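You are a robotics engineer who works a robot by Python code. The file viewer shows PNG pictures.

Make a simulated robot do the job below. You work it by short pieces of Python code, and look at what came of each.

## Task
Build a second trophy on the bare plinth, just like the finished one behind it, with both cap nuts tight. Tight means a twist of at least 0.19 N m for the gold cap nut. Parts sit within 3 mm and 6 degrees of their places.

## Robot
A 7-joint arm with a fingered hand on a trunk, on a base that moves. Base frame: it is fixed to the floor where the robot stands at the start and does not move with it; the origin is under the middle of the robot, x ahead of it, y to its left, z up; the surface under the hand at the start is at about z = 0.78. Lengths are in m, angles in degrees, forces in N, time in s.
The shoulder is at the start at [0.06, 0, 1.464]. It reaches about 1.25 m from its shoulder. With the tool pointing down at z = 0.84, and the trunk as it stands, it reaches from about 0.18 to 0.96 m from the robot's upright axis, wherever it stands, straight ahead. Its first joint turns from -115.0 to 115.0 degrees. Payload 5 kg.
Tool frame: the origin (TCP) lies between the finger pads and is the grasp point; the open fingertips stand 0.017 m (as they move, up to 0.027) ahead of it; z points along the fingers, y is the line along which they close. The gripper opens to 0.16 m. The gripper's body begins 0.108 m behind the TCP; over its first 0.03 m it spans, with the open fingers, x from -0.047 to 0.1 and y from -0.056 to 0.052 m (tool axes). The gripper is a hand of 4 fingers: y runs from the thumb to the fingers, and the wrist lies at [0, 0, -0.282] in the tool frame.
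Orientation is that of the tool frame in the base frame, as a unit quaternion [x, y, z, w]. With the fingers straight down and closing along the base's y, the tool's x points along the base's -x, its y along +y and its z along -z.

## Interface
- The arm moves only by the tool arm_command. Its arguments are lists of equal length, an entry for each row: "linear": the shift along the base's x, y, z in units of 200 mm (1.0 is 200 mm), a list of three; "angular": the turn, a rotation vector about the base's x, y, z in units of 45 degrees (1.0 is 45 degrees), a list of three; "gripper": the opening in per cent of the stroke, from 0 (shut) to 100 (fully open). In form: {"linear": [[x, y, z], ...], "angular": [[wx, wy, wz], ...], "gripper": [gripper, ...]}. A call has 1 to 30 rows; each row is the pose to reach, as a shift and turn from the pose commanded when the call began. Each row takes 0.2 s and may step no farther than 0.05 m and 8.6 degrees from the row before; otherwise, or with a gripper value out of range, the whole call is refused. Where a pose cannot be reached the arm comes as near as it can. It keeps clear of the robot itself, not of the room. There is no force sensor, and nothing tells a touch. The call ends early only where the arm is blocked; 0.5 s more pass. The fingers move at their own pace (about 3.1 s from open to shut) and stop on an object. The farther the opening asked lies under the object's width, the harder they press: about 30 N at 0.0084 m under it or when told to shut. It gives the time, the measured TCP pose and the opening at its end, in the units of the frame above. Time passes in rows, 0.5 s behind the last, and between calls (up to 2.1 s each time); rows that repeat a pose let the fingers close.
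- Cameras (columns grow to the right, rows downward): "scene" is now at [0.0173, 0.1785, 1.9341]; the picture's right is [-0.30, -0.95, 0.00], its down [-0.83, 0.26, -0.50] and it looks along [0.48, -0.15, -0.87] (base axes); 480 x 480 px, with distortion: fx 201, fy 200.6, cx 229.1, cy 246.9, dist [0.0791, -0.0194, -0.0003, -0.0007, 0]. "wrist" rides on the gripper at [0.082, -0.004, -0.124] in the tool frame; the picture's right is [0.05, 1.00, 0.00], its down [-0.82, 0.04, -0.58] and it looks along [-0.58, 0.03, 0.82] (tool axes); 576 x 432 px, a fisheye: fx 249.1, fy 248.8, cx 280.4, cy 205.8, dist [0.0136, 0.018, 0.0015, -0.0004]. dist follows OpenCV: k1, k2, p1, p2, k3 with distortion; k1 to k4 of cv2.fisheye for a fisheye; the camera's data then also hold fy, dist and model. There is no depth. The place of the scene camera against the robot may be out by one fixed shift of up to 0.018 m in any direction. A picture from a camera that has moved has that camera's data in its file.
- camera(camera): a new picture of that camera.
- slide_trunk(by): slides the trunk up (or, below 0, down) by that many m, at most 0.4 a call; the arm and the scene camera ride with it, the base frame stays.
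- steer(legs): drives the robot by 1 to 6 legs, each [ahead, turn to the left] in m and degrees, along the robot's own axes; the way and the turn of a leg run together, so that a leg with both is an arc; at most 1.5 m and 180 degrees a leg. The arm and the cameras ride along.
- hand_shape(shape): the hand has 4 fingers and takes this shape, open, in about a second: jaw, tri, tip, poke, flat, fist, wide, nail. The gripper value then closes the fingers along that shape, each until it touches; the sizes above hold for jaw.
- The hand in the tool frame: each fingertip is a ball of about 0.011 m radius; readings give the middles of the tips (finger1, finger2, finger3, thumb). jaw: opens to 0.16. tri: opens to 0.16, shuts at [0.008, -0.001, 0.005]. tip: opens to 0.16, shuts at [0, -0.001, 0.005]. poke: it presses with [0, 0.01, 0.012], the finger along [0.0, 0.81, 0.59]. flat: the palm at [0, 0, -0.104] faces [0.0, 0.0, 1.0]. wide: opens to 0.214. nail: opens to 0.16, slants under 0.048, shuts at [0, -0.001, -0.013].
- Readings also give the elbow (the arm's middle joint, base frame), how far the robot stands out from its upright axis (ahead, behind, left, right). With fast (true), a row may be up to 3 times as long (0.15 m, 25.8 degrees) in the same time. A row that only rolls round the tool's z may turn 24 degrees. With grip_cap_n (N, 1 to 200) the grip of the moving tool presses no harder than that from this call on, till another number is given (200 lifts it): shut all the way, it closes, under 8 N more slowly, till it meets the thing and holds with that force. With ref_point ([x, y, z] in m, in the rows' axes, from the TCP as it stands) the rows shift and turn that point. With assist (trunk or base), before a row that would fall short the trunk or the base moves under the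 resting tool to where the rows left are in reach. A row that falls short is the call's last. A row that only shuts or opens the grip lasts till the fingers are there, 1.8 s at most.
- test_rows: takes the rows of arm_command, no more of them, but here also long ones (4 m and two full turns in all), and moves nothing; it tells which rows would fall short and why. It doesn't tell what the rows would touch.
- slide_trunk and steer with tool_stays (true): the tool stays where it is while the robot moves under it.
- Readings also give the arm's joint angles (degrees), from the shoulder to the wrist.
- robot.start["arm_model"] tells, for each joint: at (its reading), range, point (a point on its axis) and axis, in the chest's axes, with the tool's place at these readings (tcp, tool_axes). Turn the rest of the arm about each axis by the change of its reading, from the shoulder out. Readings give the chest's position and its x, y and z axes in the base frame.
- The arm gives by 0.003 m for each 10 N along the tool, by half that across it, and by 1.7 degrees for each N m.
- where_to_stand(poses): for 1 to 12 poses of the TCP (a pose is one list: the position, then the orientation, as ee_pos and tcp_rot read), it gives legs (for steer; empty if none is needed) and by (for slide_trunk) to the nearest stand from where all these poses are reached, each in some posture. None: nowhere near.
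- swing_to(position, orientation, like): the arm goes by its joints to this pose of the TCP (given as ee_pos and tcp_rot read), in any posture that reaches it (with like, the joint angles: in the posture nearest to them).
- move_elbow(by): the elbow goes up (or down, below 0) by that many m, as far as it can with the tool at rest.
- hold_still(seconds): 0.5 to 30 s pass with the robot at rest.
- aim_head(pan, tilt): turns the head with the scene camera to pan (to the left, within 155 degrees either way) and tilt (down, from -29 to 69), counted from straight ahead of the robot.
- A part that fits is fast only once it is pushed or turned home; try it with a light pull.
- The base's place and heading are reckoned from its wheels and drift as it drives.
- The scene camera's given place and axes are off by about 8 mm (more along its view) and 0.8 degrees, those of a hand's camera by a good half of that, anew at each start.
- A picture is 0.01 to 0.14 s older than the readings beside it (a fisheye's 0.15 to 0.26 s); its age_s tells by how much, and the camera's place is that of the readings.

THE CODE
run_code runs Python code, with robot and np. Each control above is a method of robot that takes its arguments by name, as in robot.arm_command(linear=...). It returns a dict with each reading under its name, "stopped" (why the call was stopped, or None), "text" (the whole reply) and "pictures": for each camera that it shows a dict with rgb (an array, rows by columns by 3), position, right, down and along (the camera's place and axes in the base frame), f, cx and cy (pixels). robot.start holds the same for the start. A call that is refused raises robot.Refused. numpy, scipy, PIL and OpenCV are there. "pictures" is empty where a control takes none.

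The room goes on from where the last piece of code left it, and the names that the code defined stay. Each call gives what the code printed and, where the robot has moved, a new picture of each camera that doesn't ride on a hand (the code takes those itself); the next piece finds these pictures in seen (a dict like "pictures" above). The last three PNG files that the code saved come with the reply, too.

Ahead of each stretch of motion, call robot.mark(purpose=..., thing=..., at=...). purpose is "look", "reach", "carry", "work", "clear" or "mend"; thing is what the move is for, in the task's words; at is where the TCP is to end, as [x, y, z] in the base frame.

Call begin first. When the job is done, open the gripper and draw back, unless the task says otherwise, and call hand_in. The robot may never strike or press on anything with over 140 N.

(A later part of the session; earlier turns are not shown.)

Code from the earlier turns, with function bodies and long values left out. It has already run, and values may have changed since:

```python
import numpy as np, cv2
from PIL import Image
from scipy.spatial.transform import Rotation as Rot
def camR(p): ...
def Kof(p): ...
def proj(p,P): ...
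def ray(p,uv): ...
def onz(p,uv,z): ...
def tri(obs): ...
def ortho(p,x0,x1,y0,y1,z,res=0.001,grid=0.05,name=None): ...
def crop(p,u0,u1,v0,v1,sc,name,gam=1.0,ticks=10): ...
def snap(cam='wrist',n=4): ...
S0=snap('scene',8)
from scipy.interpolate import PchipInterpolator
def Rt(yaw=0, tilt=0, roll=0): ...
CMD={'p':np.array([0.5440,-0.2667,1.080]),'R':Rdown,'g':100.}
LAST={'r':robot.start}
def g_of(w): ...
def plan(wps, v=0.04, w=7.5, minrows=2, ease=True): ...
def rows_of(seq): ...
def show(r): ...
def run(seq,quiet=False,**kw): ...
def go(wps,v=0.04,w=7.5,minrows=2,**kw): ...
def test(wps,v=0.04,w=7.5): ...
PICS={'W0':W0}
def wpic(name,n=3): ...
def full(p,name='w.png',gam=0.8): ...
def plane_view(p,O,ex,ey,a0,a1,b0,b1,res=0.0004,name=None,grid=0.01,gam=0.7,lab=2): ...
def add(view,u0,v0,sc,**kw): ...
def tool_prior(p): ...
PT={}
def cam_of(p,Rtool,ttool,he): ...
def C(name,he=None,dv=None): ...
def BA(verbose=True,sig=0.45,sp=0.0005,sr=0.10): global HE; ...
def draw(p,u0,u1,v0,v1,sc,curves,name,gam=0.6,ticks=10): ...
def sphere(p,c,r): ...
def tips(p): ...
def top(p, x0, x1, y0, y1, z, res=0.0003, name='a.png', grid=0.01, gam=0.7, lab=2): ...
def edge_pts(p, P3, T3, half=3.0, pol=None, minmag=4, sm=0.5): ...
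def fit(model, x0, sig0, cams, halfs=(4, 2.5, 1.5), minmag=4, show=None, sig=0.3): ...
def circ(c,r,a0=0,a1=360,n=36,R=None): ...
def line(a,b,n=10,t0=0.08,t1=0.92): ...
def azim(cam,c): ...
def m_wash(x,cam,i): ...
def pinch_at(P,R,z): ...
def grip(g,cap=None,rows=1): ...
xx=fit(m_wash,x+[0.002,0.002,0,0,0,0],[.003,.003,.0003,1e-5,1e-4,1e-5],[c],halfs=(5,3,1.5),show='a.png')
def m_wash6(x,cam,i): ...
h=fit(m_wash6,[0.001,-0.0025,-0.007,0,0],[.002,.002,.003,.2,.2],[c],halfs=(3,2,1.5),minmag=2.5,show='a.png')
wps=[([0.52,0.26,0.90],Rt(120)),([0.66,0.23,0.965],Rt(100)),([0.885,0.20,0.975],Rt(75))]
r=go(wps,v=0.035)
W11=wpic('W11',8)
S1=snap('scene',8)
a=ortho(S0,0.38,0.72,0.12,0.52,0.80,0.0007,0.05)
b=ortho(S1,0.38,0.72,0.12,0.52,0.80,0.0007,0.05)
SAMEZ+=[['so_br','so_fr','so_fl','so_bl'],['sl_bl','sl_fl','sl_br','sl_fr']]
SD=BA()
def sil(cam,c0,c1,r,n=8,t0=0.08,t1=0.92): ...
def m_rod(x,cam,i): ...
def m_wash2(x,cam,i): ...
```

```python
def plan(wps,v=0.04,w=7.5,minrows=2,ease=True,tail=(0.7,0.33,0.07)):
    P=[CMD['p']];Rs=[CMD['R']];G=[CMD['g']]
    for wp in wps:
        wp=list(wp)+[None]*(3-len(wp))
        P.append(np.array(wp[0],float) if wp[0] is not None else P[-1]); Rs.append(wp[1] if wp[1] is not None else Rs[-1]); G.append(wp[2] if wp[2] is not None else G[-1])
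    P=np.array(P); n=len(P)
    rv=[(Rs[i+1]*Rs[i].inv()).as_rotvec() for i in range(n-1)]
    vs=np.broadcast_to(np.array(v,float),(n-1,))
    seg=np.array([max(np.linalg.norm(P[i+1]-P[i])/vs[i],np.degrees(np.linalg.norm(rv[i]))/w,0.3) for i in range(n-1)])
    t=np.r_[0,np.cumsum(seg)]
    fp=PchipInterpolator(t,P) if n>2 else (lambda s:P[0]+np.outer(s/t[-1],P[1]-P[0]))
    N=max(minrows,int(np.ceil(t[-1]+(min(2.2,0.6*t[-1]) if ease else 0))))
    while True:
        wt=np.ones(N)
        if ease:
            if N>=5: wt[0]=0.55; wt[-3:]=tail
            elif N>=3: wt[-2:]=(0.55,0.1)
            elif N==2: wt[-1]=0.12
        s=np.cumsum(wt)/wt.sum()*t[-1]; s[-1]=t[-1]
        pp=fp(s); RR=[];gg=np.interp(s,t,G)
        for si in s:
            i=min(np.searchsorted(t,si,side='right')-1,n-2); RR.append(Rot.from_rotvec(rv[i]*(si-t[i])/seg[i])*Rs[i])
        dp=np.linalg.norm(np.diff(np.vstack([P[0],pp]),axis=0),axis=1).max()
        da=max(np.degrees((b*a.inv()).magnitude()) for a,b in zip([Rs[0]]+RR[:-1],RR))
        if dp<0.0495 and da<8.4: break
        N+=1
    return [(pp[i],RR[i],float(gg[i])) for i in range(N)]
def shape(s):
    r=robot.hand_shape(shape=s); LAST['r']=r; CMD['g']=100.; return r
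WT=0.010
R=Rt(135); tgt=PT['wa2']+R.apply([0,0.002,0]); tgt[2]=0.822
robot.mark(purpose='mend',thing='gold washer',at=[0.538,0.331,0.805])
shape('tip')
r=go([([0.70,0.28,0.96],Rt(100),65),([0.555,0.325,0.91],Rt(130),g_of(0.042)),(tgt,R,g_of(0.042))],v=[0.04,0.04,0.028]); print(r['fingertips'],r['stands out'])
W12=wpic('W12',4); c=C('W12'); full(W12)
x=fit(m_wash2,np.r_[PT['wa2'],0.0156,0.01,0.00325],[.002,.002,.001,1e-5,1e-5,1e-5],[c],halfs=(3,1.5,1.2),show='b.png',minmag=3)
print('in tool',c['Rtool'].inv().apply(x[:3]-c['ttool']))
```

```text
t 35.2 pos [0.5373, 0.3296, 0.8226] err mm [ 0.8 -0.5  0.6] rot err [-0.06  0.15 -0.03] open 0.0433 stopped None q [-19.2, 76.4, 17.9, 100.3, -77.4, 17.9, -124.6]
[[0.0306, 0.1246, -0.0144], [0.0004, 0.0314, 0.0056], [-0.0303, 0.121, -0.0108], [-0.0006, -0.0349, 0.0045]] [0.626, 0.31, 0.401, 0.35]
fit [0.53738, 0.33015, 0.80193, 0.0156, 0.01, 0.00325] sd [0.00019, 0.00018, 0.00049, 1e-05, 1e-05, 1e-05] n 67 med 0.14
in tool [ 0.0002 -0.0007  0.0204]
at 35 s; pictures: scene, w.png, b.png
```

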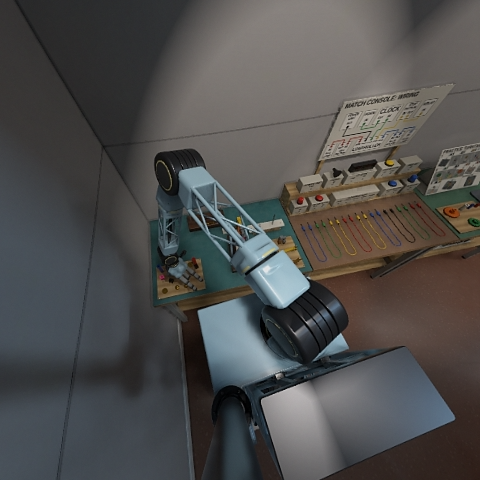

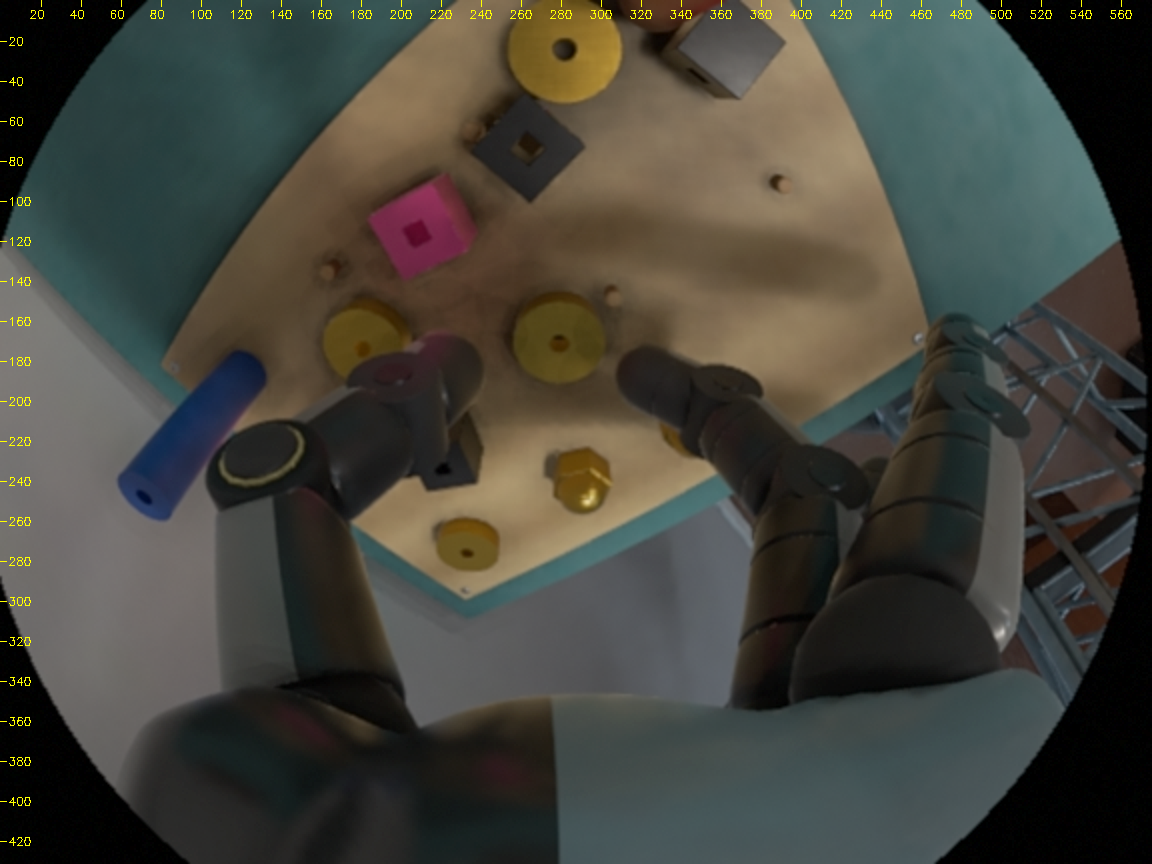

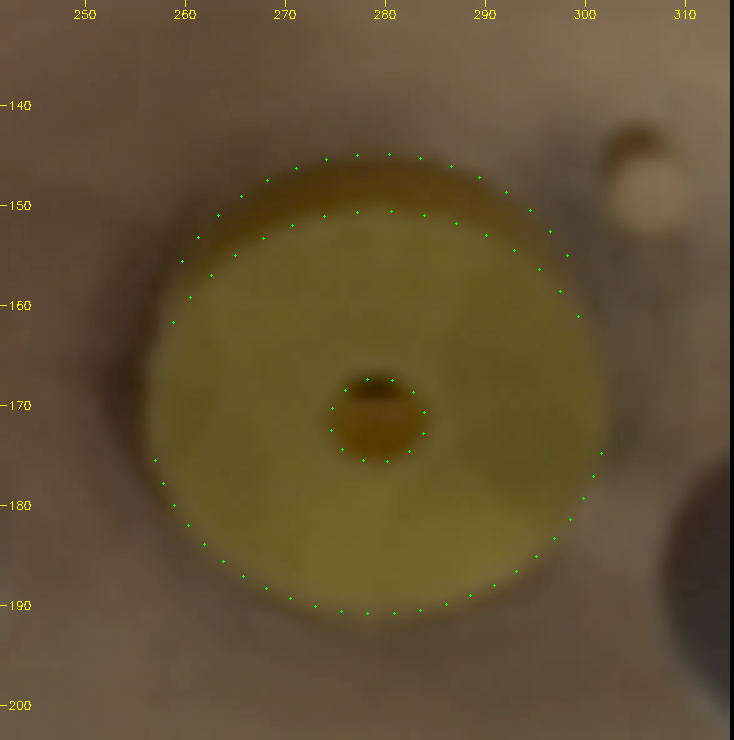

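```python
tgt=CMD['p']+R.apply([0.0007,0.001,0]); tgt[2]=0.8035
r=go([(tgt,R)],v=0.008); print(r['fingertips'])
W13=wpic('W13',3); c=C('W13')
h=fit(m_wash6,[0.000,-0.002,0.003,0,0],[.002,.002,.003,.01,.01],[c],halfs=(3,2,1.5),minmag=3)
draw(c,200,360,135,240,7,[(sphere(c,t,0.011),(0,255,0)) for t in tips(c)],'a.png'); print(c['ttool'])
```

```text
t 36.5 pos [0.5387, 0.329, 0.8081] err mm [2.4 0.1 4.6] rot err [ 0.06 -0.15 -0.13] open 0.0431 stopped None q [-19.9, 77.8, 16.8, 99.1, -78.4, 16.6, -123.5]
[[0.0301, 0.1212, -0.0121], [0.0, 0.0302, 0.0062], [-0.0305, 0.1219, -0.013], [-0.0001, -0.033, 0.0042]]
fit [-5e-05, -0.00126, 0.00412, 0.00068, -0.00226] sd [0.00028, 0.0001, 0.00052, 0.00862, 0.0077] n 66 med 0.12
[0.5376 0.3294 0.8083]
at 37 s; pictures: scene, a.png
```

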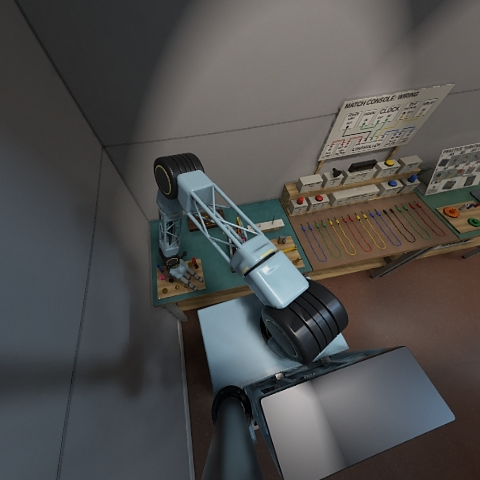

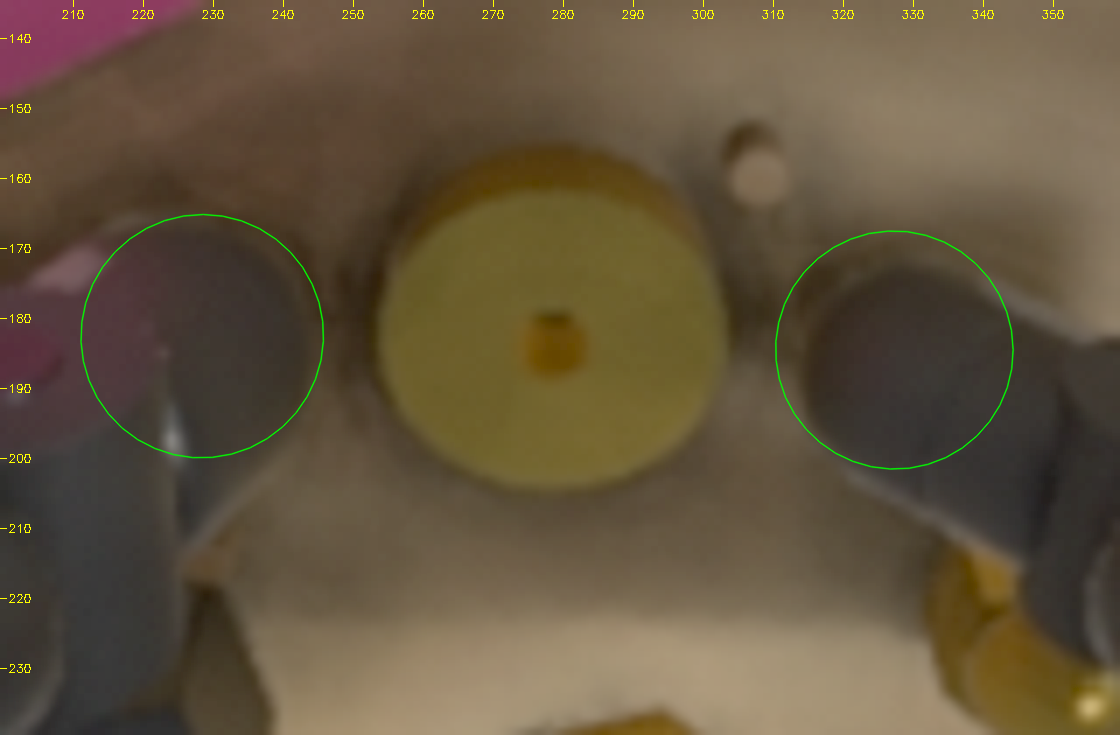

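```python
def held(name,x0,show=None,sig=[.002,.002,.003,.15,.15],n=2):
    wpic(name,n); return fit(m_wash6,x0,sig,[C(name)],halfs=(3,2,1.5),minmag=2.5,show=show)
p=CMD['p'].copy(); p[2]=0.8072
r=run([(p,R,CMD['g']),(p,R,0.)],grip_cap_n=4); print(r['fingertips'])
h=held('W14',[0,-0.002,0.005,0,0]); crop(C('W14'),210,350,140,230,8,'a.png',0.6)
q=p.copy(); q[2]=0.8045
r=run([(q,R,0.),(q,R,0.),(p,R,0.),(p+[0,0,0.003],R,0.),(p+[0,0,0.006],R,0.),(p+[0,0,0.007],R,0.)]); print(r['fingertips'])
h=held('W15',h); crop(C('W15'),210,350,140,230,8,'b.png',0.6)
r=robot.hold_still(seconds=2.0); LAST['r']=r; show(r); print(r['fingertips'])
h=held('W16',h); crop(C('W16'),210,350,140,230,8,'c.png',0.6)
```

```text
t 37.4 pos [0.5391, 0.3285, 0.8083] err mm [ 2.8 -0.4  1.1] rot err [-0.04 -0.11 -0.13] open 0.0334 stopped None q [-19.9, 77.7, 16.8, 99.2, -78.3, 16.7, -123.5]
[[0.0303, 0.1093, -0.0029], [-0.0001, 0.0236, 0.0056], [-0.0298, 0.106, -0.002], [0.0004, -0.0292, 0.0031]]
fit [-0.00074, -0.00105, 0.00425, -0.00356, -0.01022] sd [0.00033, 0.0001, 0.00063, 0.01663, 0.01324] n 66 med 0.18
t 39.3 pos [0.5353, 0.329, 0.8147] err mm [-1.   0.1  0.5] rot err [-0.11  0.04 -0.03] open 0.0204 stopped None q [-19.7, 77.0, 17.2, 99.9, -77.8, 17.2, -124.0]
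[[0.0304, 0.1141, -0.0066], [0.0004, 0.0188, 0.0062], [-0.0297, 0.1157, -0.0077], [-0.0007, -0.0218, 0.0044]]
fit [-0.00035, -0.00069, 0.00143, 0.10994, 0.07586] sd [0.0006, 0.00019, 0.0011, 0.02718, 0.01966] n 49 med 0.58
t 41.5 pos [0.5361, 0.3294, 0.8177] err mm [-0.2  0.5  3.5] rot err [-0.11  0.04 -0.03] open 0.0042 stopped None q [-19.6, 76.9, 17.3, 100.0, -77.7, 17.3, -124.2]
[[0.0295, 0.1056, -0.0006], [-0.0007, 0.0136, 0.0071], [-0.0307, 0.1056, -0.0009], [0.0005, -0.0162, 0.0043]]
fit [-0.00093, -0.00109, 0.00274, 0.10233, 0.09139] sd [0.00066, 0.00019, 0.00119, 0.03272, 0.019] n 43 med 0.71
at 41 s; pictures: scene, a.png, b.png, c.png
```

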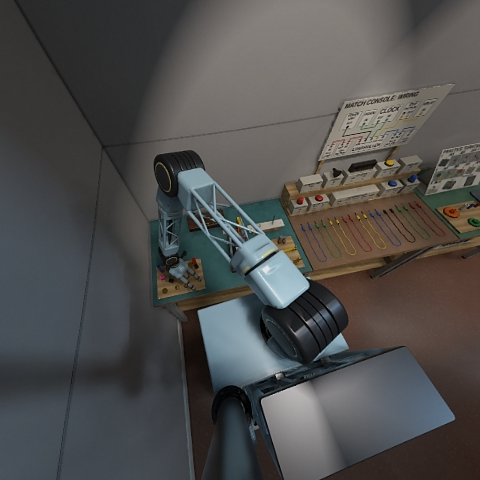

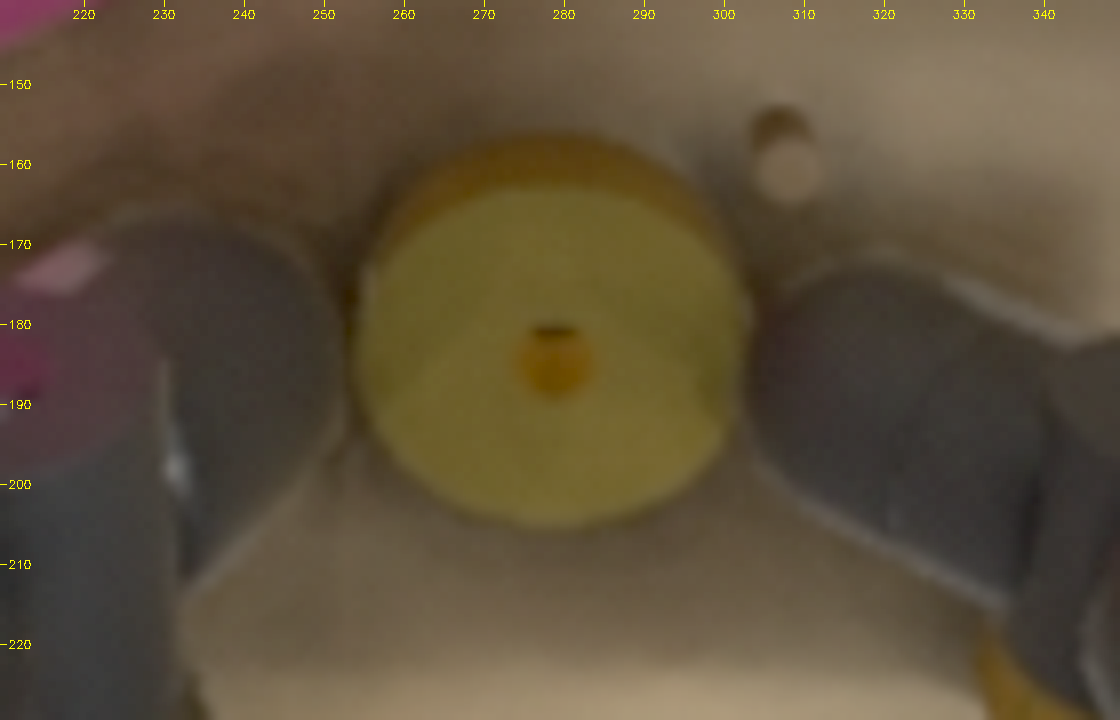

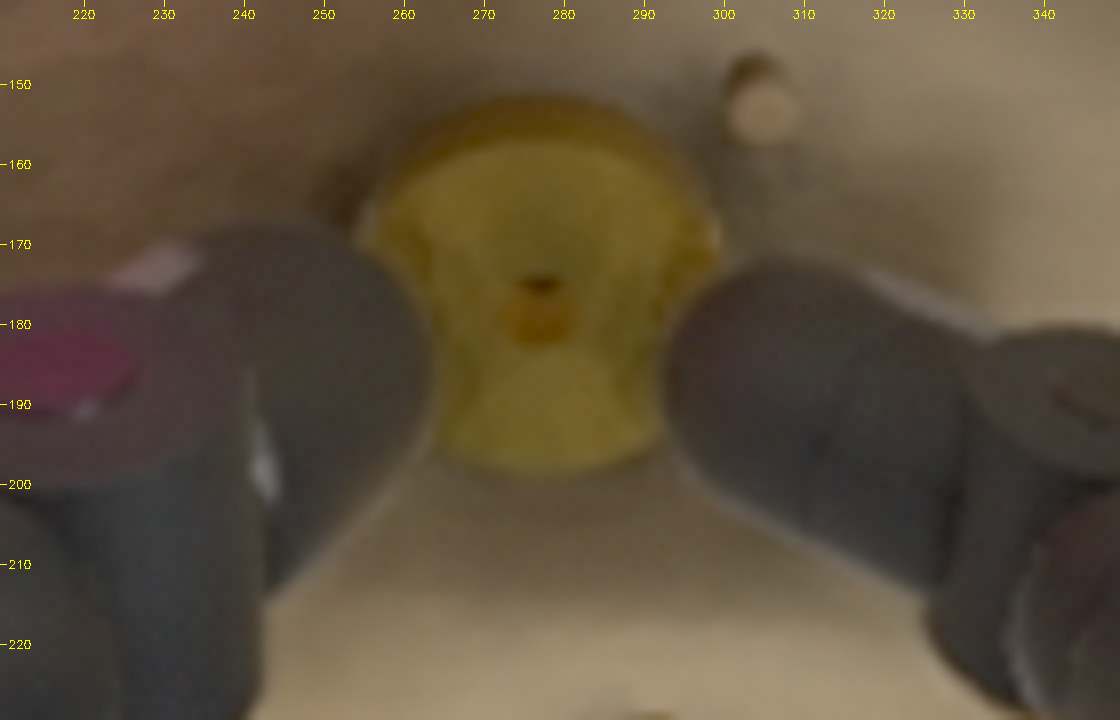

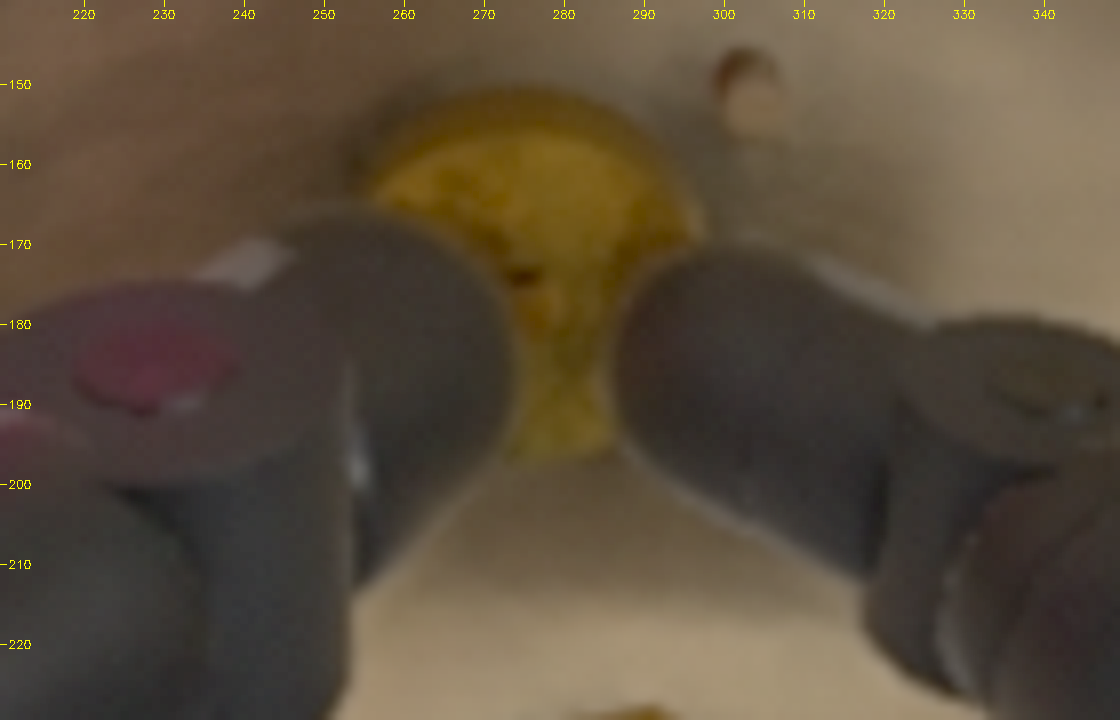

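```python
p0=p.copy()
r=run([(p0+[0,0,0.012],R,0.),(p0+[0,0,0.012],R,g_of(0.040)),(p0+[0,0,0.012],R,g_of(0.040))],grip_cap_n=200,quiet=True)
W17=wpic('W17',2); c=C('W17')
x=fit(m_wash2,np.r_[x[:2],0.802,0.0156,0.01,0.00325],[.003,.003,.0003,1e-5,1e-5,1e-5],[c],halfs=(4,2,1.2),minmag=3)
t=c['Rtool'].inv().apply(x[:3]-c['ttool']); print('in tool',t)
p=CMD['p']+R.apply([t[0]+0.0005,t[1]+0.002,0]); p[2]=0.8062
r=go([(p,R)],v=0.008)
r=grip(g_of(0.0275),rows=3)
wpic('W18',2); crop(C('W18'),210,350,140,230,8,'a.png',0.6)
r=go([(p+[0,0,0.010],R)],v=0.004); print(r['fingertips'])
wpic('W19',2); crop(C('W19'),210,350,140,230,8,'b.png',0.6)
```

```text
fit [0.53841, 0.33505, 0.80212, 0.0156, 0.01, 0.00325] sd [0.00012, 0.00012, 0.00026, 1e-05, 1e-05, 1e-05] n 67 med 0.14
in tool [-0.0016 -0.006   0.0172]
t 43.9 pos [0.5384, 0.3335, 0.8073] err mm [0.  0.9 1.1] rot err [-0.   -0.   -0.03] open 0.0391 stopped None q [-19.7, 78.0, 17.5, 98.6, -77.3, 17.6, -124.7]
t 45.4 pos [0.5385, 0.3331, 0.8115] err mm [0.1 0.5 5.3] rot err [ 0.17 -0.19 -0.18] open 0.0265 stopped None q [-19.8, 77.6, 17.4, 98.9, -77.6, 17.3, -124.3]
[[0.03, 0.1084, -0.0023], [-0.0005, 0.0198, 0.0054], [-0.0291, 0.1068, -0.0022], [-0.0002, -0.0197, -0.0008]]
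t 46.7 pos [0.5375, 0.3316, 0.8166] err mm [-0.9 -1.   0.4] rot err [-0.   -0.   -0.03] open 0.0271 stopped None q [-19.3, 77.1, 17.9, 99.4, -76.9, 17.9, -125.1]
[[0.0299, 0.1243, -0.0152], [0.0, 0.0245, 0.0069], [-0.0308, 0.125, -0.0145], [-0.0001, -0.0268, 0.0039]]
at 47 s; pictures: scene, a.png, b.png
```

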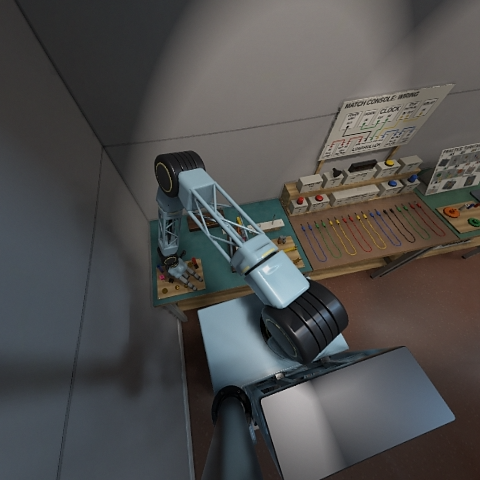

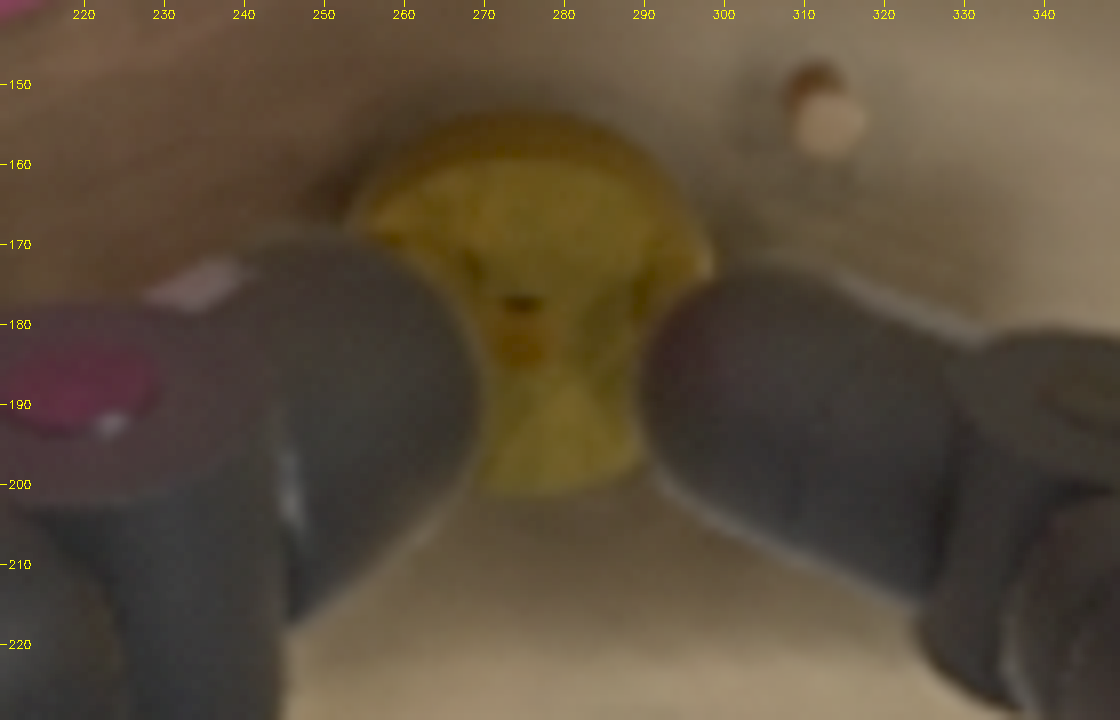

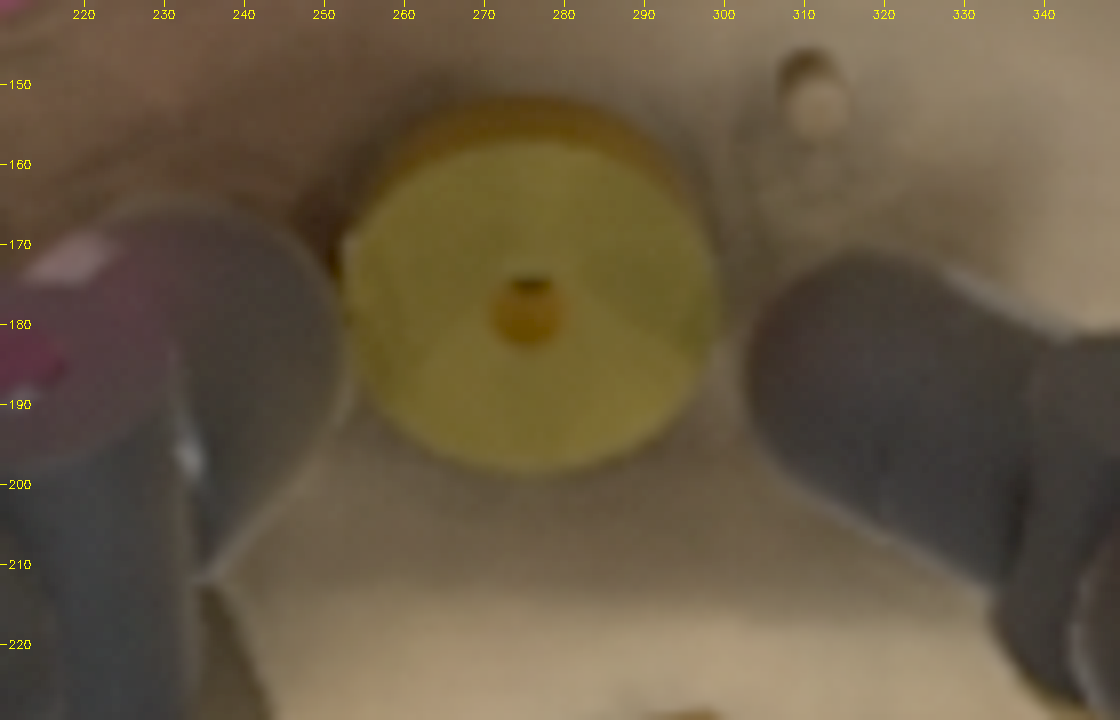

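```python
c=C('W19')
x=fit(m_wash2,np.r_[x[:2],0.802,0.0156,0.01,0.00325],[.003,.003,.0003,1e-5,1e-5,1e-5],[c],halfs=(4,2,1.2),minmag=3)
r=go([([0.538,0.332,0.845],Rt(122),g_of(0.04))],v=0.02,quiet=True)
shape('nail')
R=Rt(135); tgt=np.array([x[0],x[1],0.812])+R.apply([0,0.002,0])
r=run([(CMD['p'],CMD['R'],g_of(0.035))]+[(p_,R_,g_of(0.035)) for p_,R_,g_ in plan([(tgt,R)],v=0.008)]); print(r['fingertips'])
W20=wpic('W20',2); c=C('W20'); full(W20)
x=fit(m_wash2,np.r_[x[:2],0.802,0.0156,0.01,0.00325],[.003,.003,.0003,1e-5,1e-5,1e-5],[c],halfs=(4,2,1.2),minmag=3)
t=c['Rtool'].inv().apply(x[:3]-c['ttool']); print('in tool',t)
```

```text
fit [0.53864, 0.33554, 0.80222, 0.0156, 0.01, 0.00325] sd [0.00014, 0.00013, 0.00027, 1e-05, 1e-05, 1e-05] n 67 med 0.25
t 53.0 pos [0.5368, 0.334, 0.8124] err mm [-0.4 -0.1  0.4] rot err [-0.17  0.19 -0.28] open 0.0357 stopped None q [-19.5, 77.6, 18.0, 98.9, -76.5, 18.2, -125.4]
[[0.03, 0.1227, -0.0127], [0.0005, 0.0277, -0.0123], [-0.0308, 0.125, -0.0145], [-0.0001, -0.0305, -0.0139]]
fit [0.5398, 0.33563, 0.80187, 0.0156, 0.01, 0.00325] sd [0.00012, 0.00012, 0.00026, 1e-05, 1e-05, 1e-05] n 66 med 0.10
in tool [ 0.001  -0.0028  0.0099]
at 53 s; pictures: scene, w.png
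```

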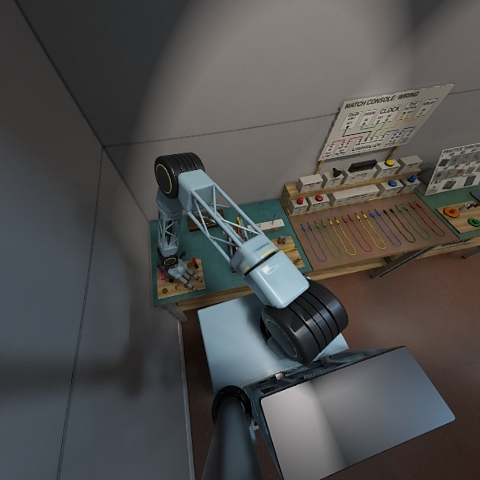

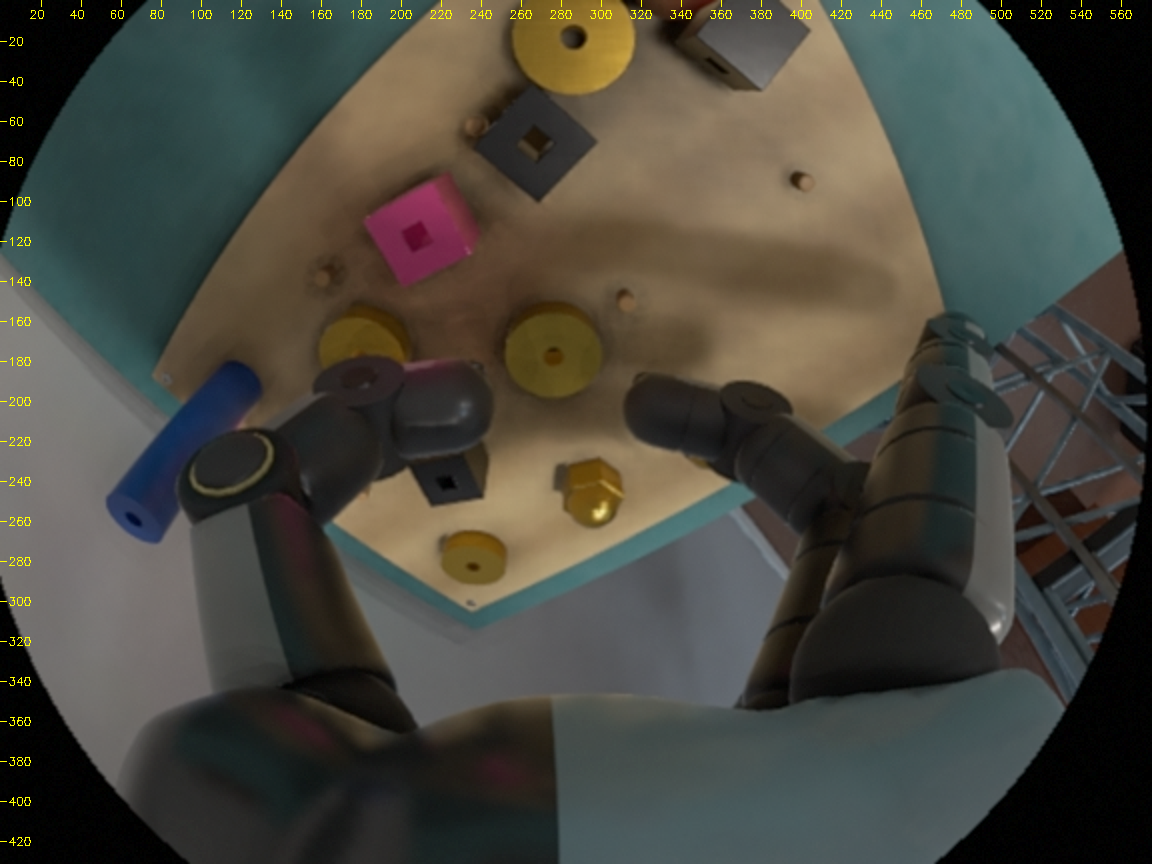

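```python
p=CMD['p']+R.apply([t[0]+0.0005,t[1]+0.0018,0]); p[2]=0.7935
r=go([(p,R)],v=0.009)
r=grip(0,12,rows=2)
h=held('W21',[0,-0.002,-0.008,0,0]); crop(C('W21'),210,350,150,240,8,'a.png',0.6)
r=go([(p+[0,0,0.008],R)],v=0.006); print(r['fingertips'])
h=held('W22',h); crop(C('W22'),210,350,150,240,8,'b.png',0.6)
r=robot.hold_still(seconds=2.0); LAST['r']=r; show(r); print(r['fingertips'])
h=held('W23',h); crop(C('W23'),210,350,150,240,8,'c.png',0.6)
```

```text
t 54.1 pos [0.5374, 0.3342, 0.7939] err mm [-1.6  0.4  0.4] rot err [-0.17  0.19 -0.28] open 0.0357 stopped None q [-20.1, 79.5, 17.2, 97.1, -77.1, 17.4, -125.0]
t 55.7 pos [0.5374, 0.3334, 0.7945] err mm [-1.6 -0.4  1. ] rot err [-0.27  0.24 -0.28] open 0.021 stopped None q [-20.0, 79.5, 17.3, 97.2, -77.0, 17.5, -125.1]
[[0.0298, 0.117, -0.0074], [-0.0006, 0.0182, -0.0118], [-0.0298, 0.1124, -0.0044], [-0.0001, -0.0249, -0.0142]]
fit [0.00066, -0.00252, -0.00909, -0.00236, -0.01065] sd [0.00031, 0.0001, 0.00054, 0.01493, 0.01105] n 66 med 0.15
t 56.8 pos [0.5395, 0.3322, 0.8017] err mm [ 0.5 -1.6  0.2] rot err [-0.27  0.24 -0.28] open 0.0188 stopped None q [-19.7, 78.7, 17.5, 97.9, -76.7, 17.8, -125.3]
[[0.03, 0.1049, -0.0013], [0.0005, 0.019, -0.0105], [-0.03, 0.1118, -0.0039], [-0.0001, -0.0249, -0.0142]]
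fit [0.00077, -0.00267, -0.00817, 0.02401, 0.00101] sd [0.00029, 9e-05, 0.00052, 0.0143, 0.01085] n 66 med 0.13
t 58.8 pos [0.539, 0.3318, 0.8021] err mm [ 0.  -2.   0.6] rot err [-0.34  0.39 -0.18] open 0.0175 stopped None q [-19.4, 78.8, 18.0, 97.8, -76.2, 18.4, -126.1]
[[0.0306, 0.096, 0.004], [0.0005, 0.019, -0.0105], [-0.03, 0.0971, 0.0037], [-0.0002, -0.0253, -0.0128]]
fit [0.00042, -0.00272, -0.00691, 0.01063, -0.00475] sd [0.0003, 0.00011, 0.00055, 0.01647, 0.01152] n 65 med 0.16
at 59 s; pictures: scene, a.png, b.png, c.png
```

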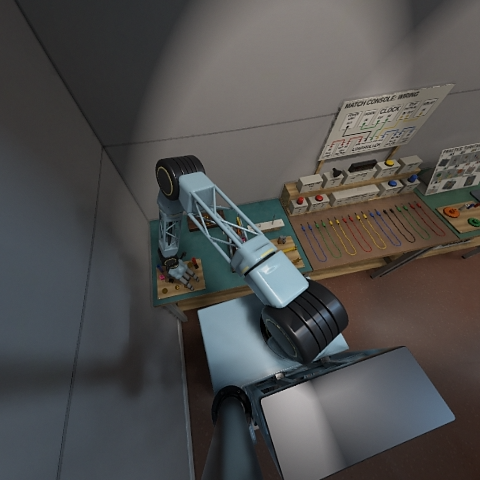

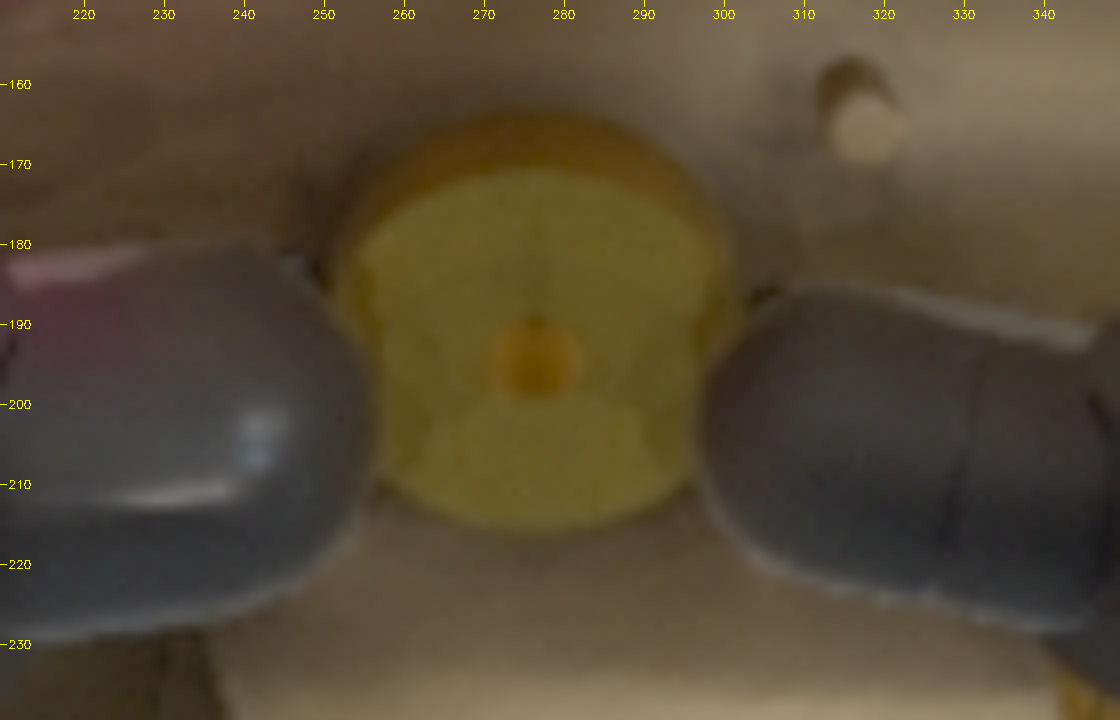

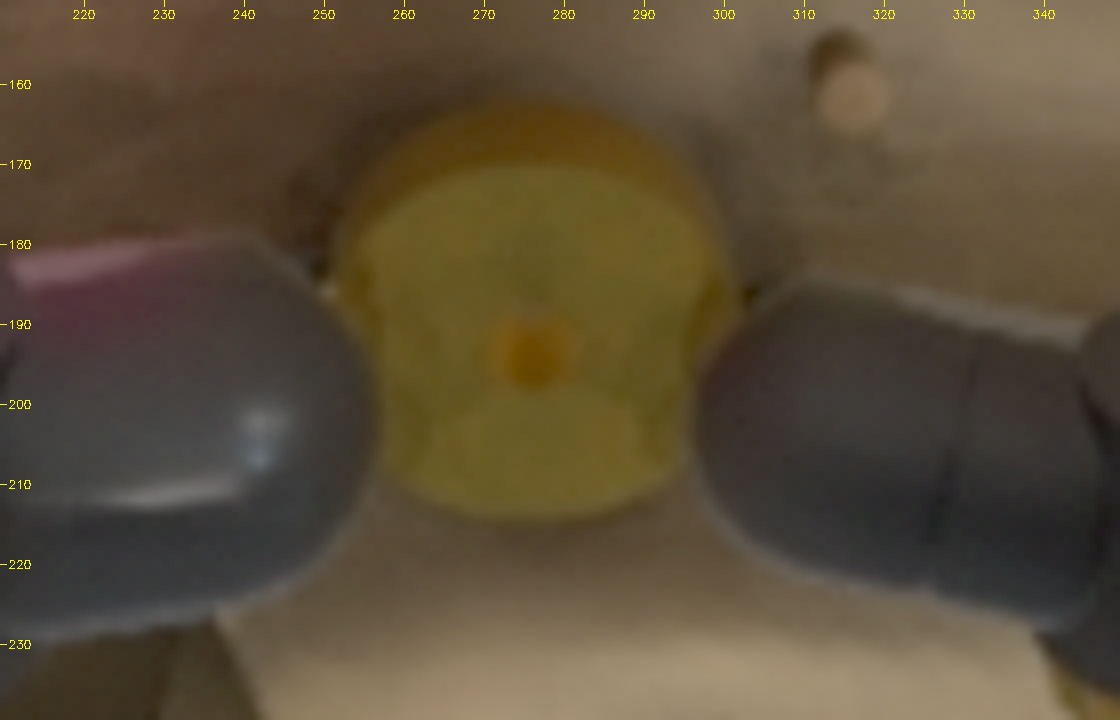

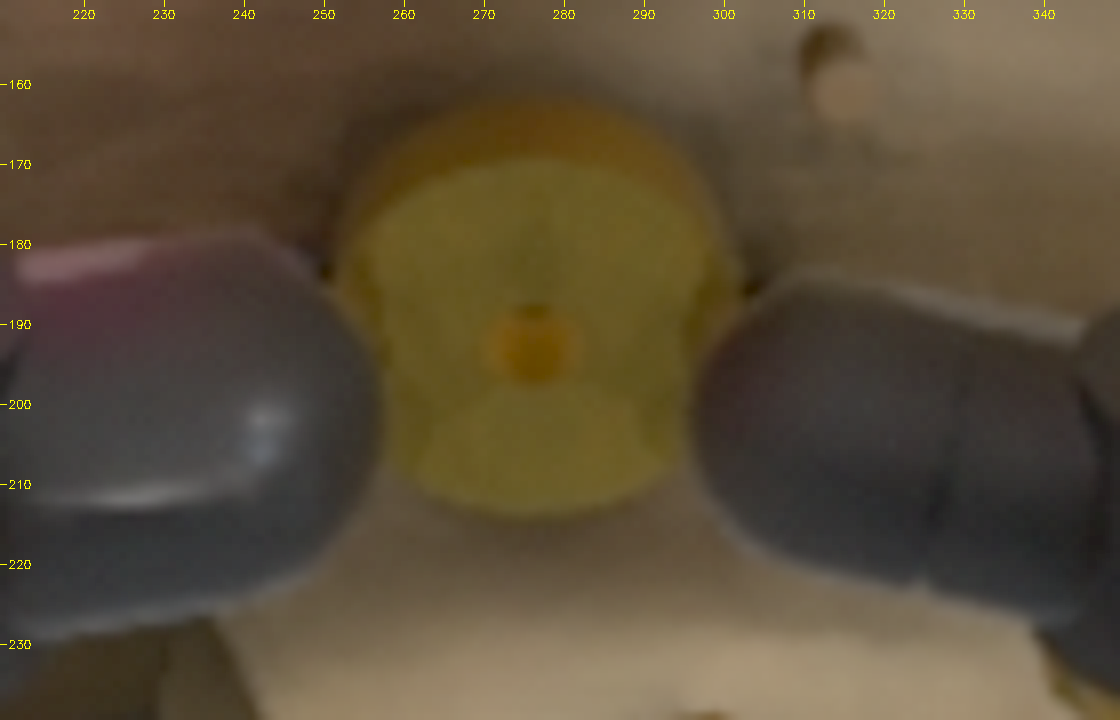

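```python
robot.mark(purpose='carry',thing='gold washer',at=[0.921,0.191,0.95])
h=held('W23',h,n=6)
r=go([(p+[0,0,0.022],R)],v=0.005); print(r['fingertips'])
h=held('W24',h,n=6); crop(C('W24'),210,350,150,240,8,'b.png',0.6)
for k in ('W21','W22','W23','W24'):
    im=PICS[k]['rgb'].astype(float); print(k,proj(C(k),C(k)['ttool']+C(k)['Rtool'].apply(fit(m_wash6,h,[.002,.002,.003,.05,.05],[C(k)],halfs=(3,2,1.5),minmag=2.5)[:3])))
```

```text
fit [0.00036, -0.00262, -0.00682, 0.01353, -0.00605] sd [0.00031, 0.00011, 0.00056, 0.0163, 0.01127] n 65 med 0.16
t 60.2 pos [0.5404, 0.3337, 0.8166] err mm [ 1.4 -0.1  1.1] rot err [-0.27  0.24 -0.28] open 0.0 stopped None q [-18.9, 77.5, 18.5, 99.0, -76.7, 18.7, -125.6]
[[0.0302, 0.1237, -0.0154], [0.0, 0.0067, -0.0118], [-0.0297, 0.1241, -0.0145], [0.0002, -0.0151, -0.0136]]
fit [-0.0011, -0.00235, -0.00452, -0.02671, -0.06594] sd [0.00058, 0.00017, 0.001, 0.04302, 0.02139] n 36 med 0.56
fit [0.00048, -0.00252, -0.00877, -0.00525, -0.01657] sd [0.00031, 0.0001, 0.00054, 0.01458, 0.011] n 66 med 0.14
W21 [[276.4809 194.528 ]]
fit [0.00055, -0.00267, -0.00777, 0.01915, -0.00607] sd [0.00029, 9e-05, 0.00052, 0.01393, 0.01077] n 66 med 0.14
W22 [[276.2268 193.4848]]
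fit [0.0001, -0.00262, -0.00635, 0.00754, -0.01399] sd [0.00032, 0.00011, 0.00056, 0.0158, 0.01122] n 66 med 0.18
W23 [[276.2884 192.8199]]
fit [-0.00197, -0.00252, -0.0036, -0.02283, -0.04925] sd [0.0005, 0.0002, 0.00093, 0.0399, 0.02757] n 31 med 0.27
W24 [[276.333 193.228]]
at 60 s; pictures: scene, b.png
```

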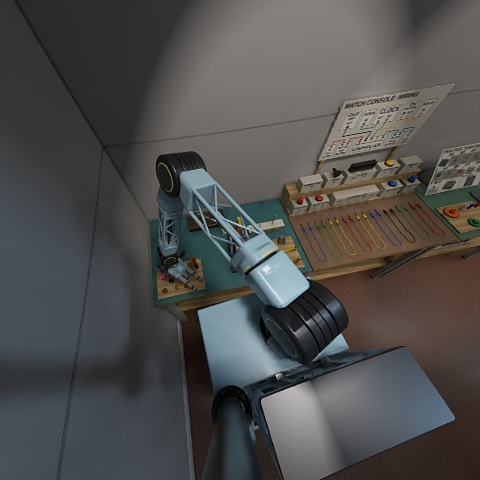

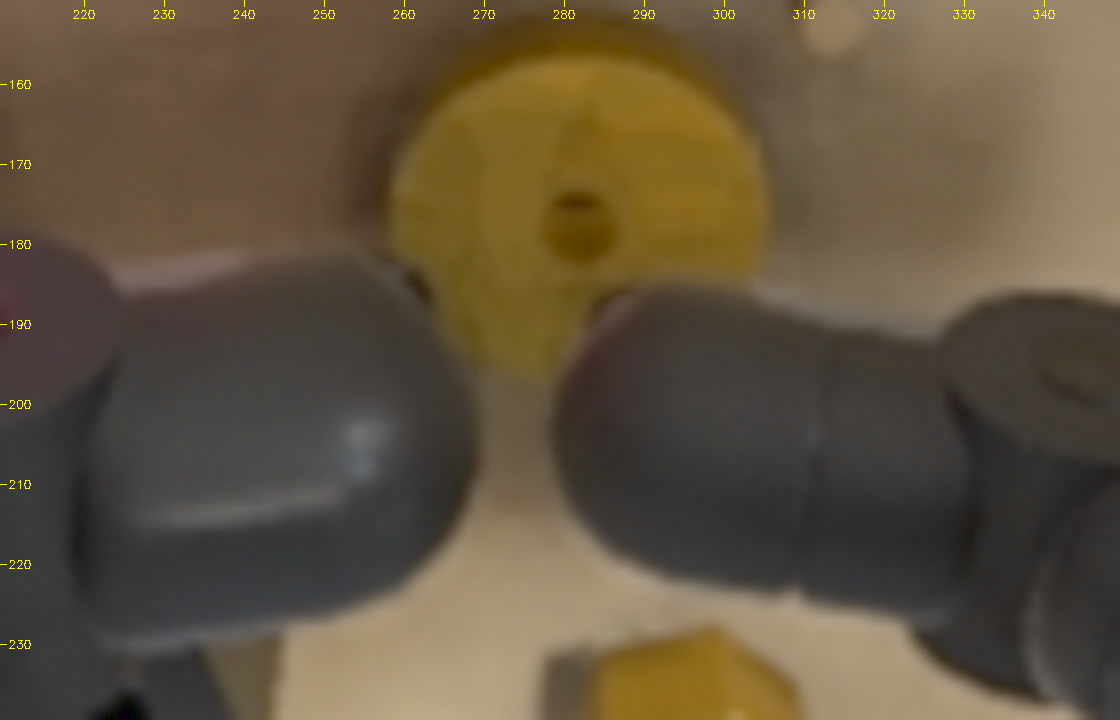

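```python
W25=wpic('W25',6); c=C('W25')
x0=onz(c,[(282,177.5)],0.802)[0]
x=fit(m_wash2,np.r_[x0,0.0156,0.01,0.00325],[.003,.003,.0003,1e-5,1e-5,1e-5],[C('W25')],halfs=(3,2,1.2),minmag=3,show='a.png')
def box_edges(cam,ctr,Rb,half,n=8,skip=None):
    # visible edges of a box
    half=np.array(half,float); loc=Rb.inv().apply(cam['position']-ctr); vis={(a,s):s*loc[a]>half[a] for a in range(3) for s in (1,-1)}; out=[]
    for a in range(3):
        b,d=[i for i in range(3) if i!=a]
        for sb in (1,-1):
            for sd in (1,-1):
                nv=int(vis[(b,sb)])+int(vis[(d,sd)])
                if nv==0 or (skip and skip(a,b,sb,d,sd,nv)): continue
                p0=np.zeros(3); p0[b]=sb*half[b]; p0[d]=sd*half[d]; p1=p0.copy(); p0[a]=-half[a]; p1[a]=half[a]
                out.append(line(ctr+Rb.apply(p0),ctr+Rb.apply(p1),n,0.12,0.88))
    return out
def m_cube(x,cam,i):
    # x: top centre xyz, yaw deg, half size
    Rb=Rot.from_euler('z',x[3],degrees=True); h=x[4]; key=('cv',i)
    m=box_edges(dict(cam,position=cam['position']),np.array(x[:3])-[0,0,h],Rb,[h,h,h]) if False else None
    cs=[np.array(x[:3])+Rb.apply([a*h,b*h,0]) for a,b in ((1,1),(-1,1),(-1,-1),(1,-1))]
    hs=[np.array(x[:3])+Rb.apply([a*x[5],b*x[5],0]) for a,b in ((1,1),(-1,1),(-1,-1),(1,-1))]
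    return [line(cs[k],cs[(k+1)%4],8,.12,.88) for k in range(4)]+[line(hs[k],hs[(k+1)%4],3,.3,.7) for k in range(4)]
xc=fit(m_cube,np.r_[PT['pk1'],-20,0.011,0.0032],[.002,.002,.001,10,.0005,.0005],[C('W4'),C('W12'),C('W20'),C('W25')],halfs=(4,2,1.5),show='b.png')
```

```text
fit [0.53771, 0.33358, 0.802, 0.0156, 0.01, 0.00325] sd [0.00013, 0.00012, 0.00028, 1e-05, 1e-05, 1e-05] n 53 med 0.10
fit [0.59739, 0.33206, 0.8139, -18.55892, 0.01128, 0.00337] sd [5e-05, 0.00014, 0.00029, 0.40862, 5e-05, 6e-05] n 171 med 0.24
at 60 s; pictures: a.png, b.png
```

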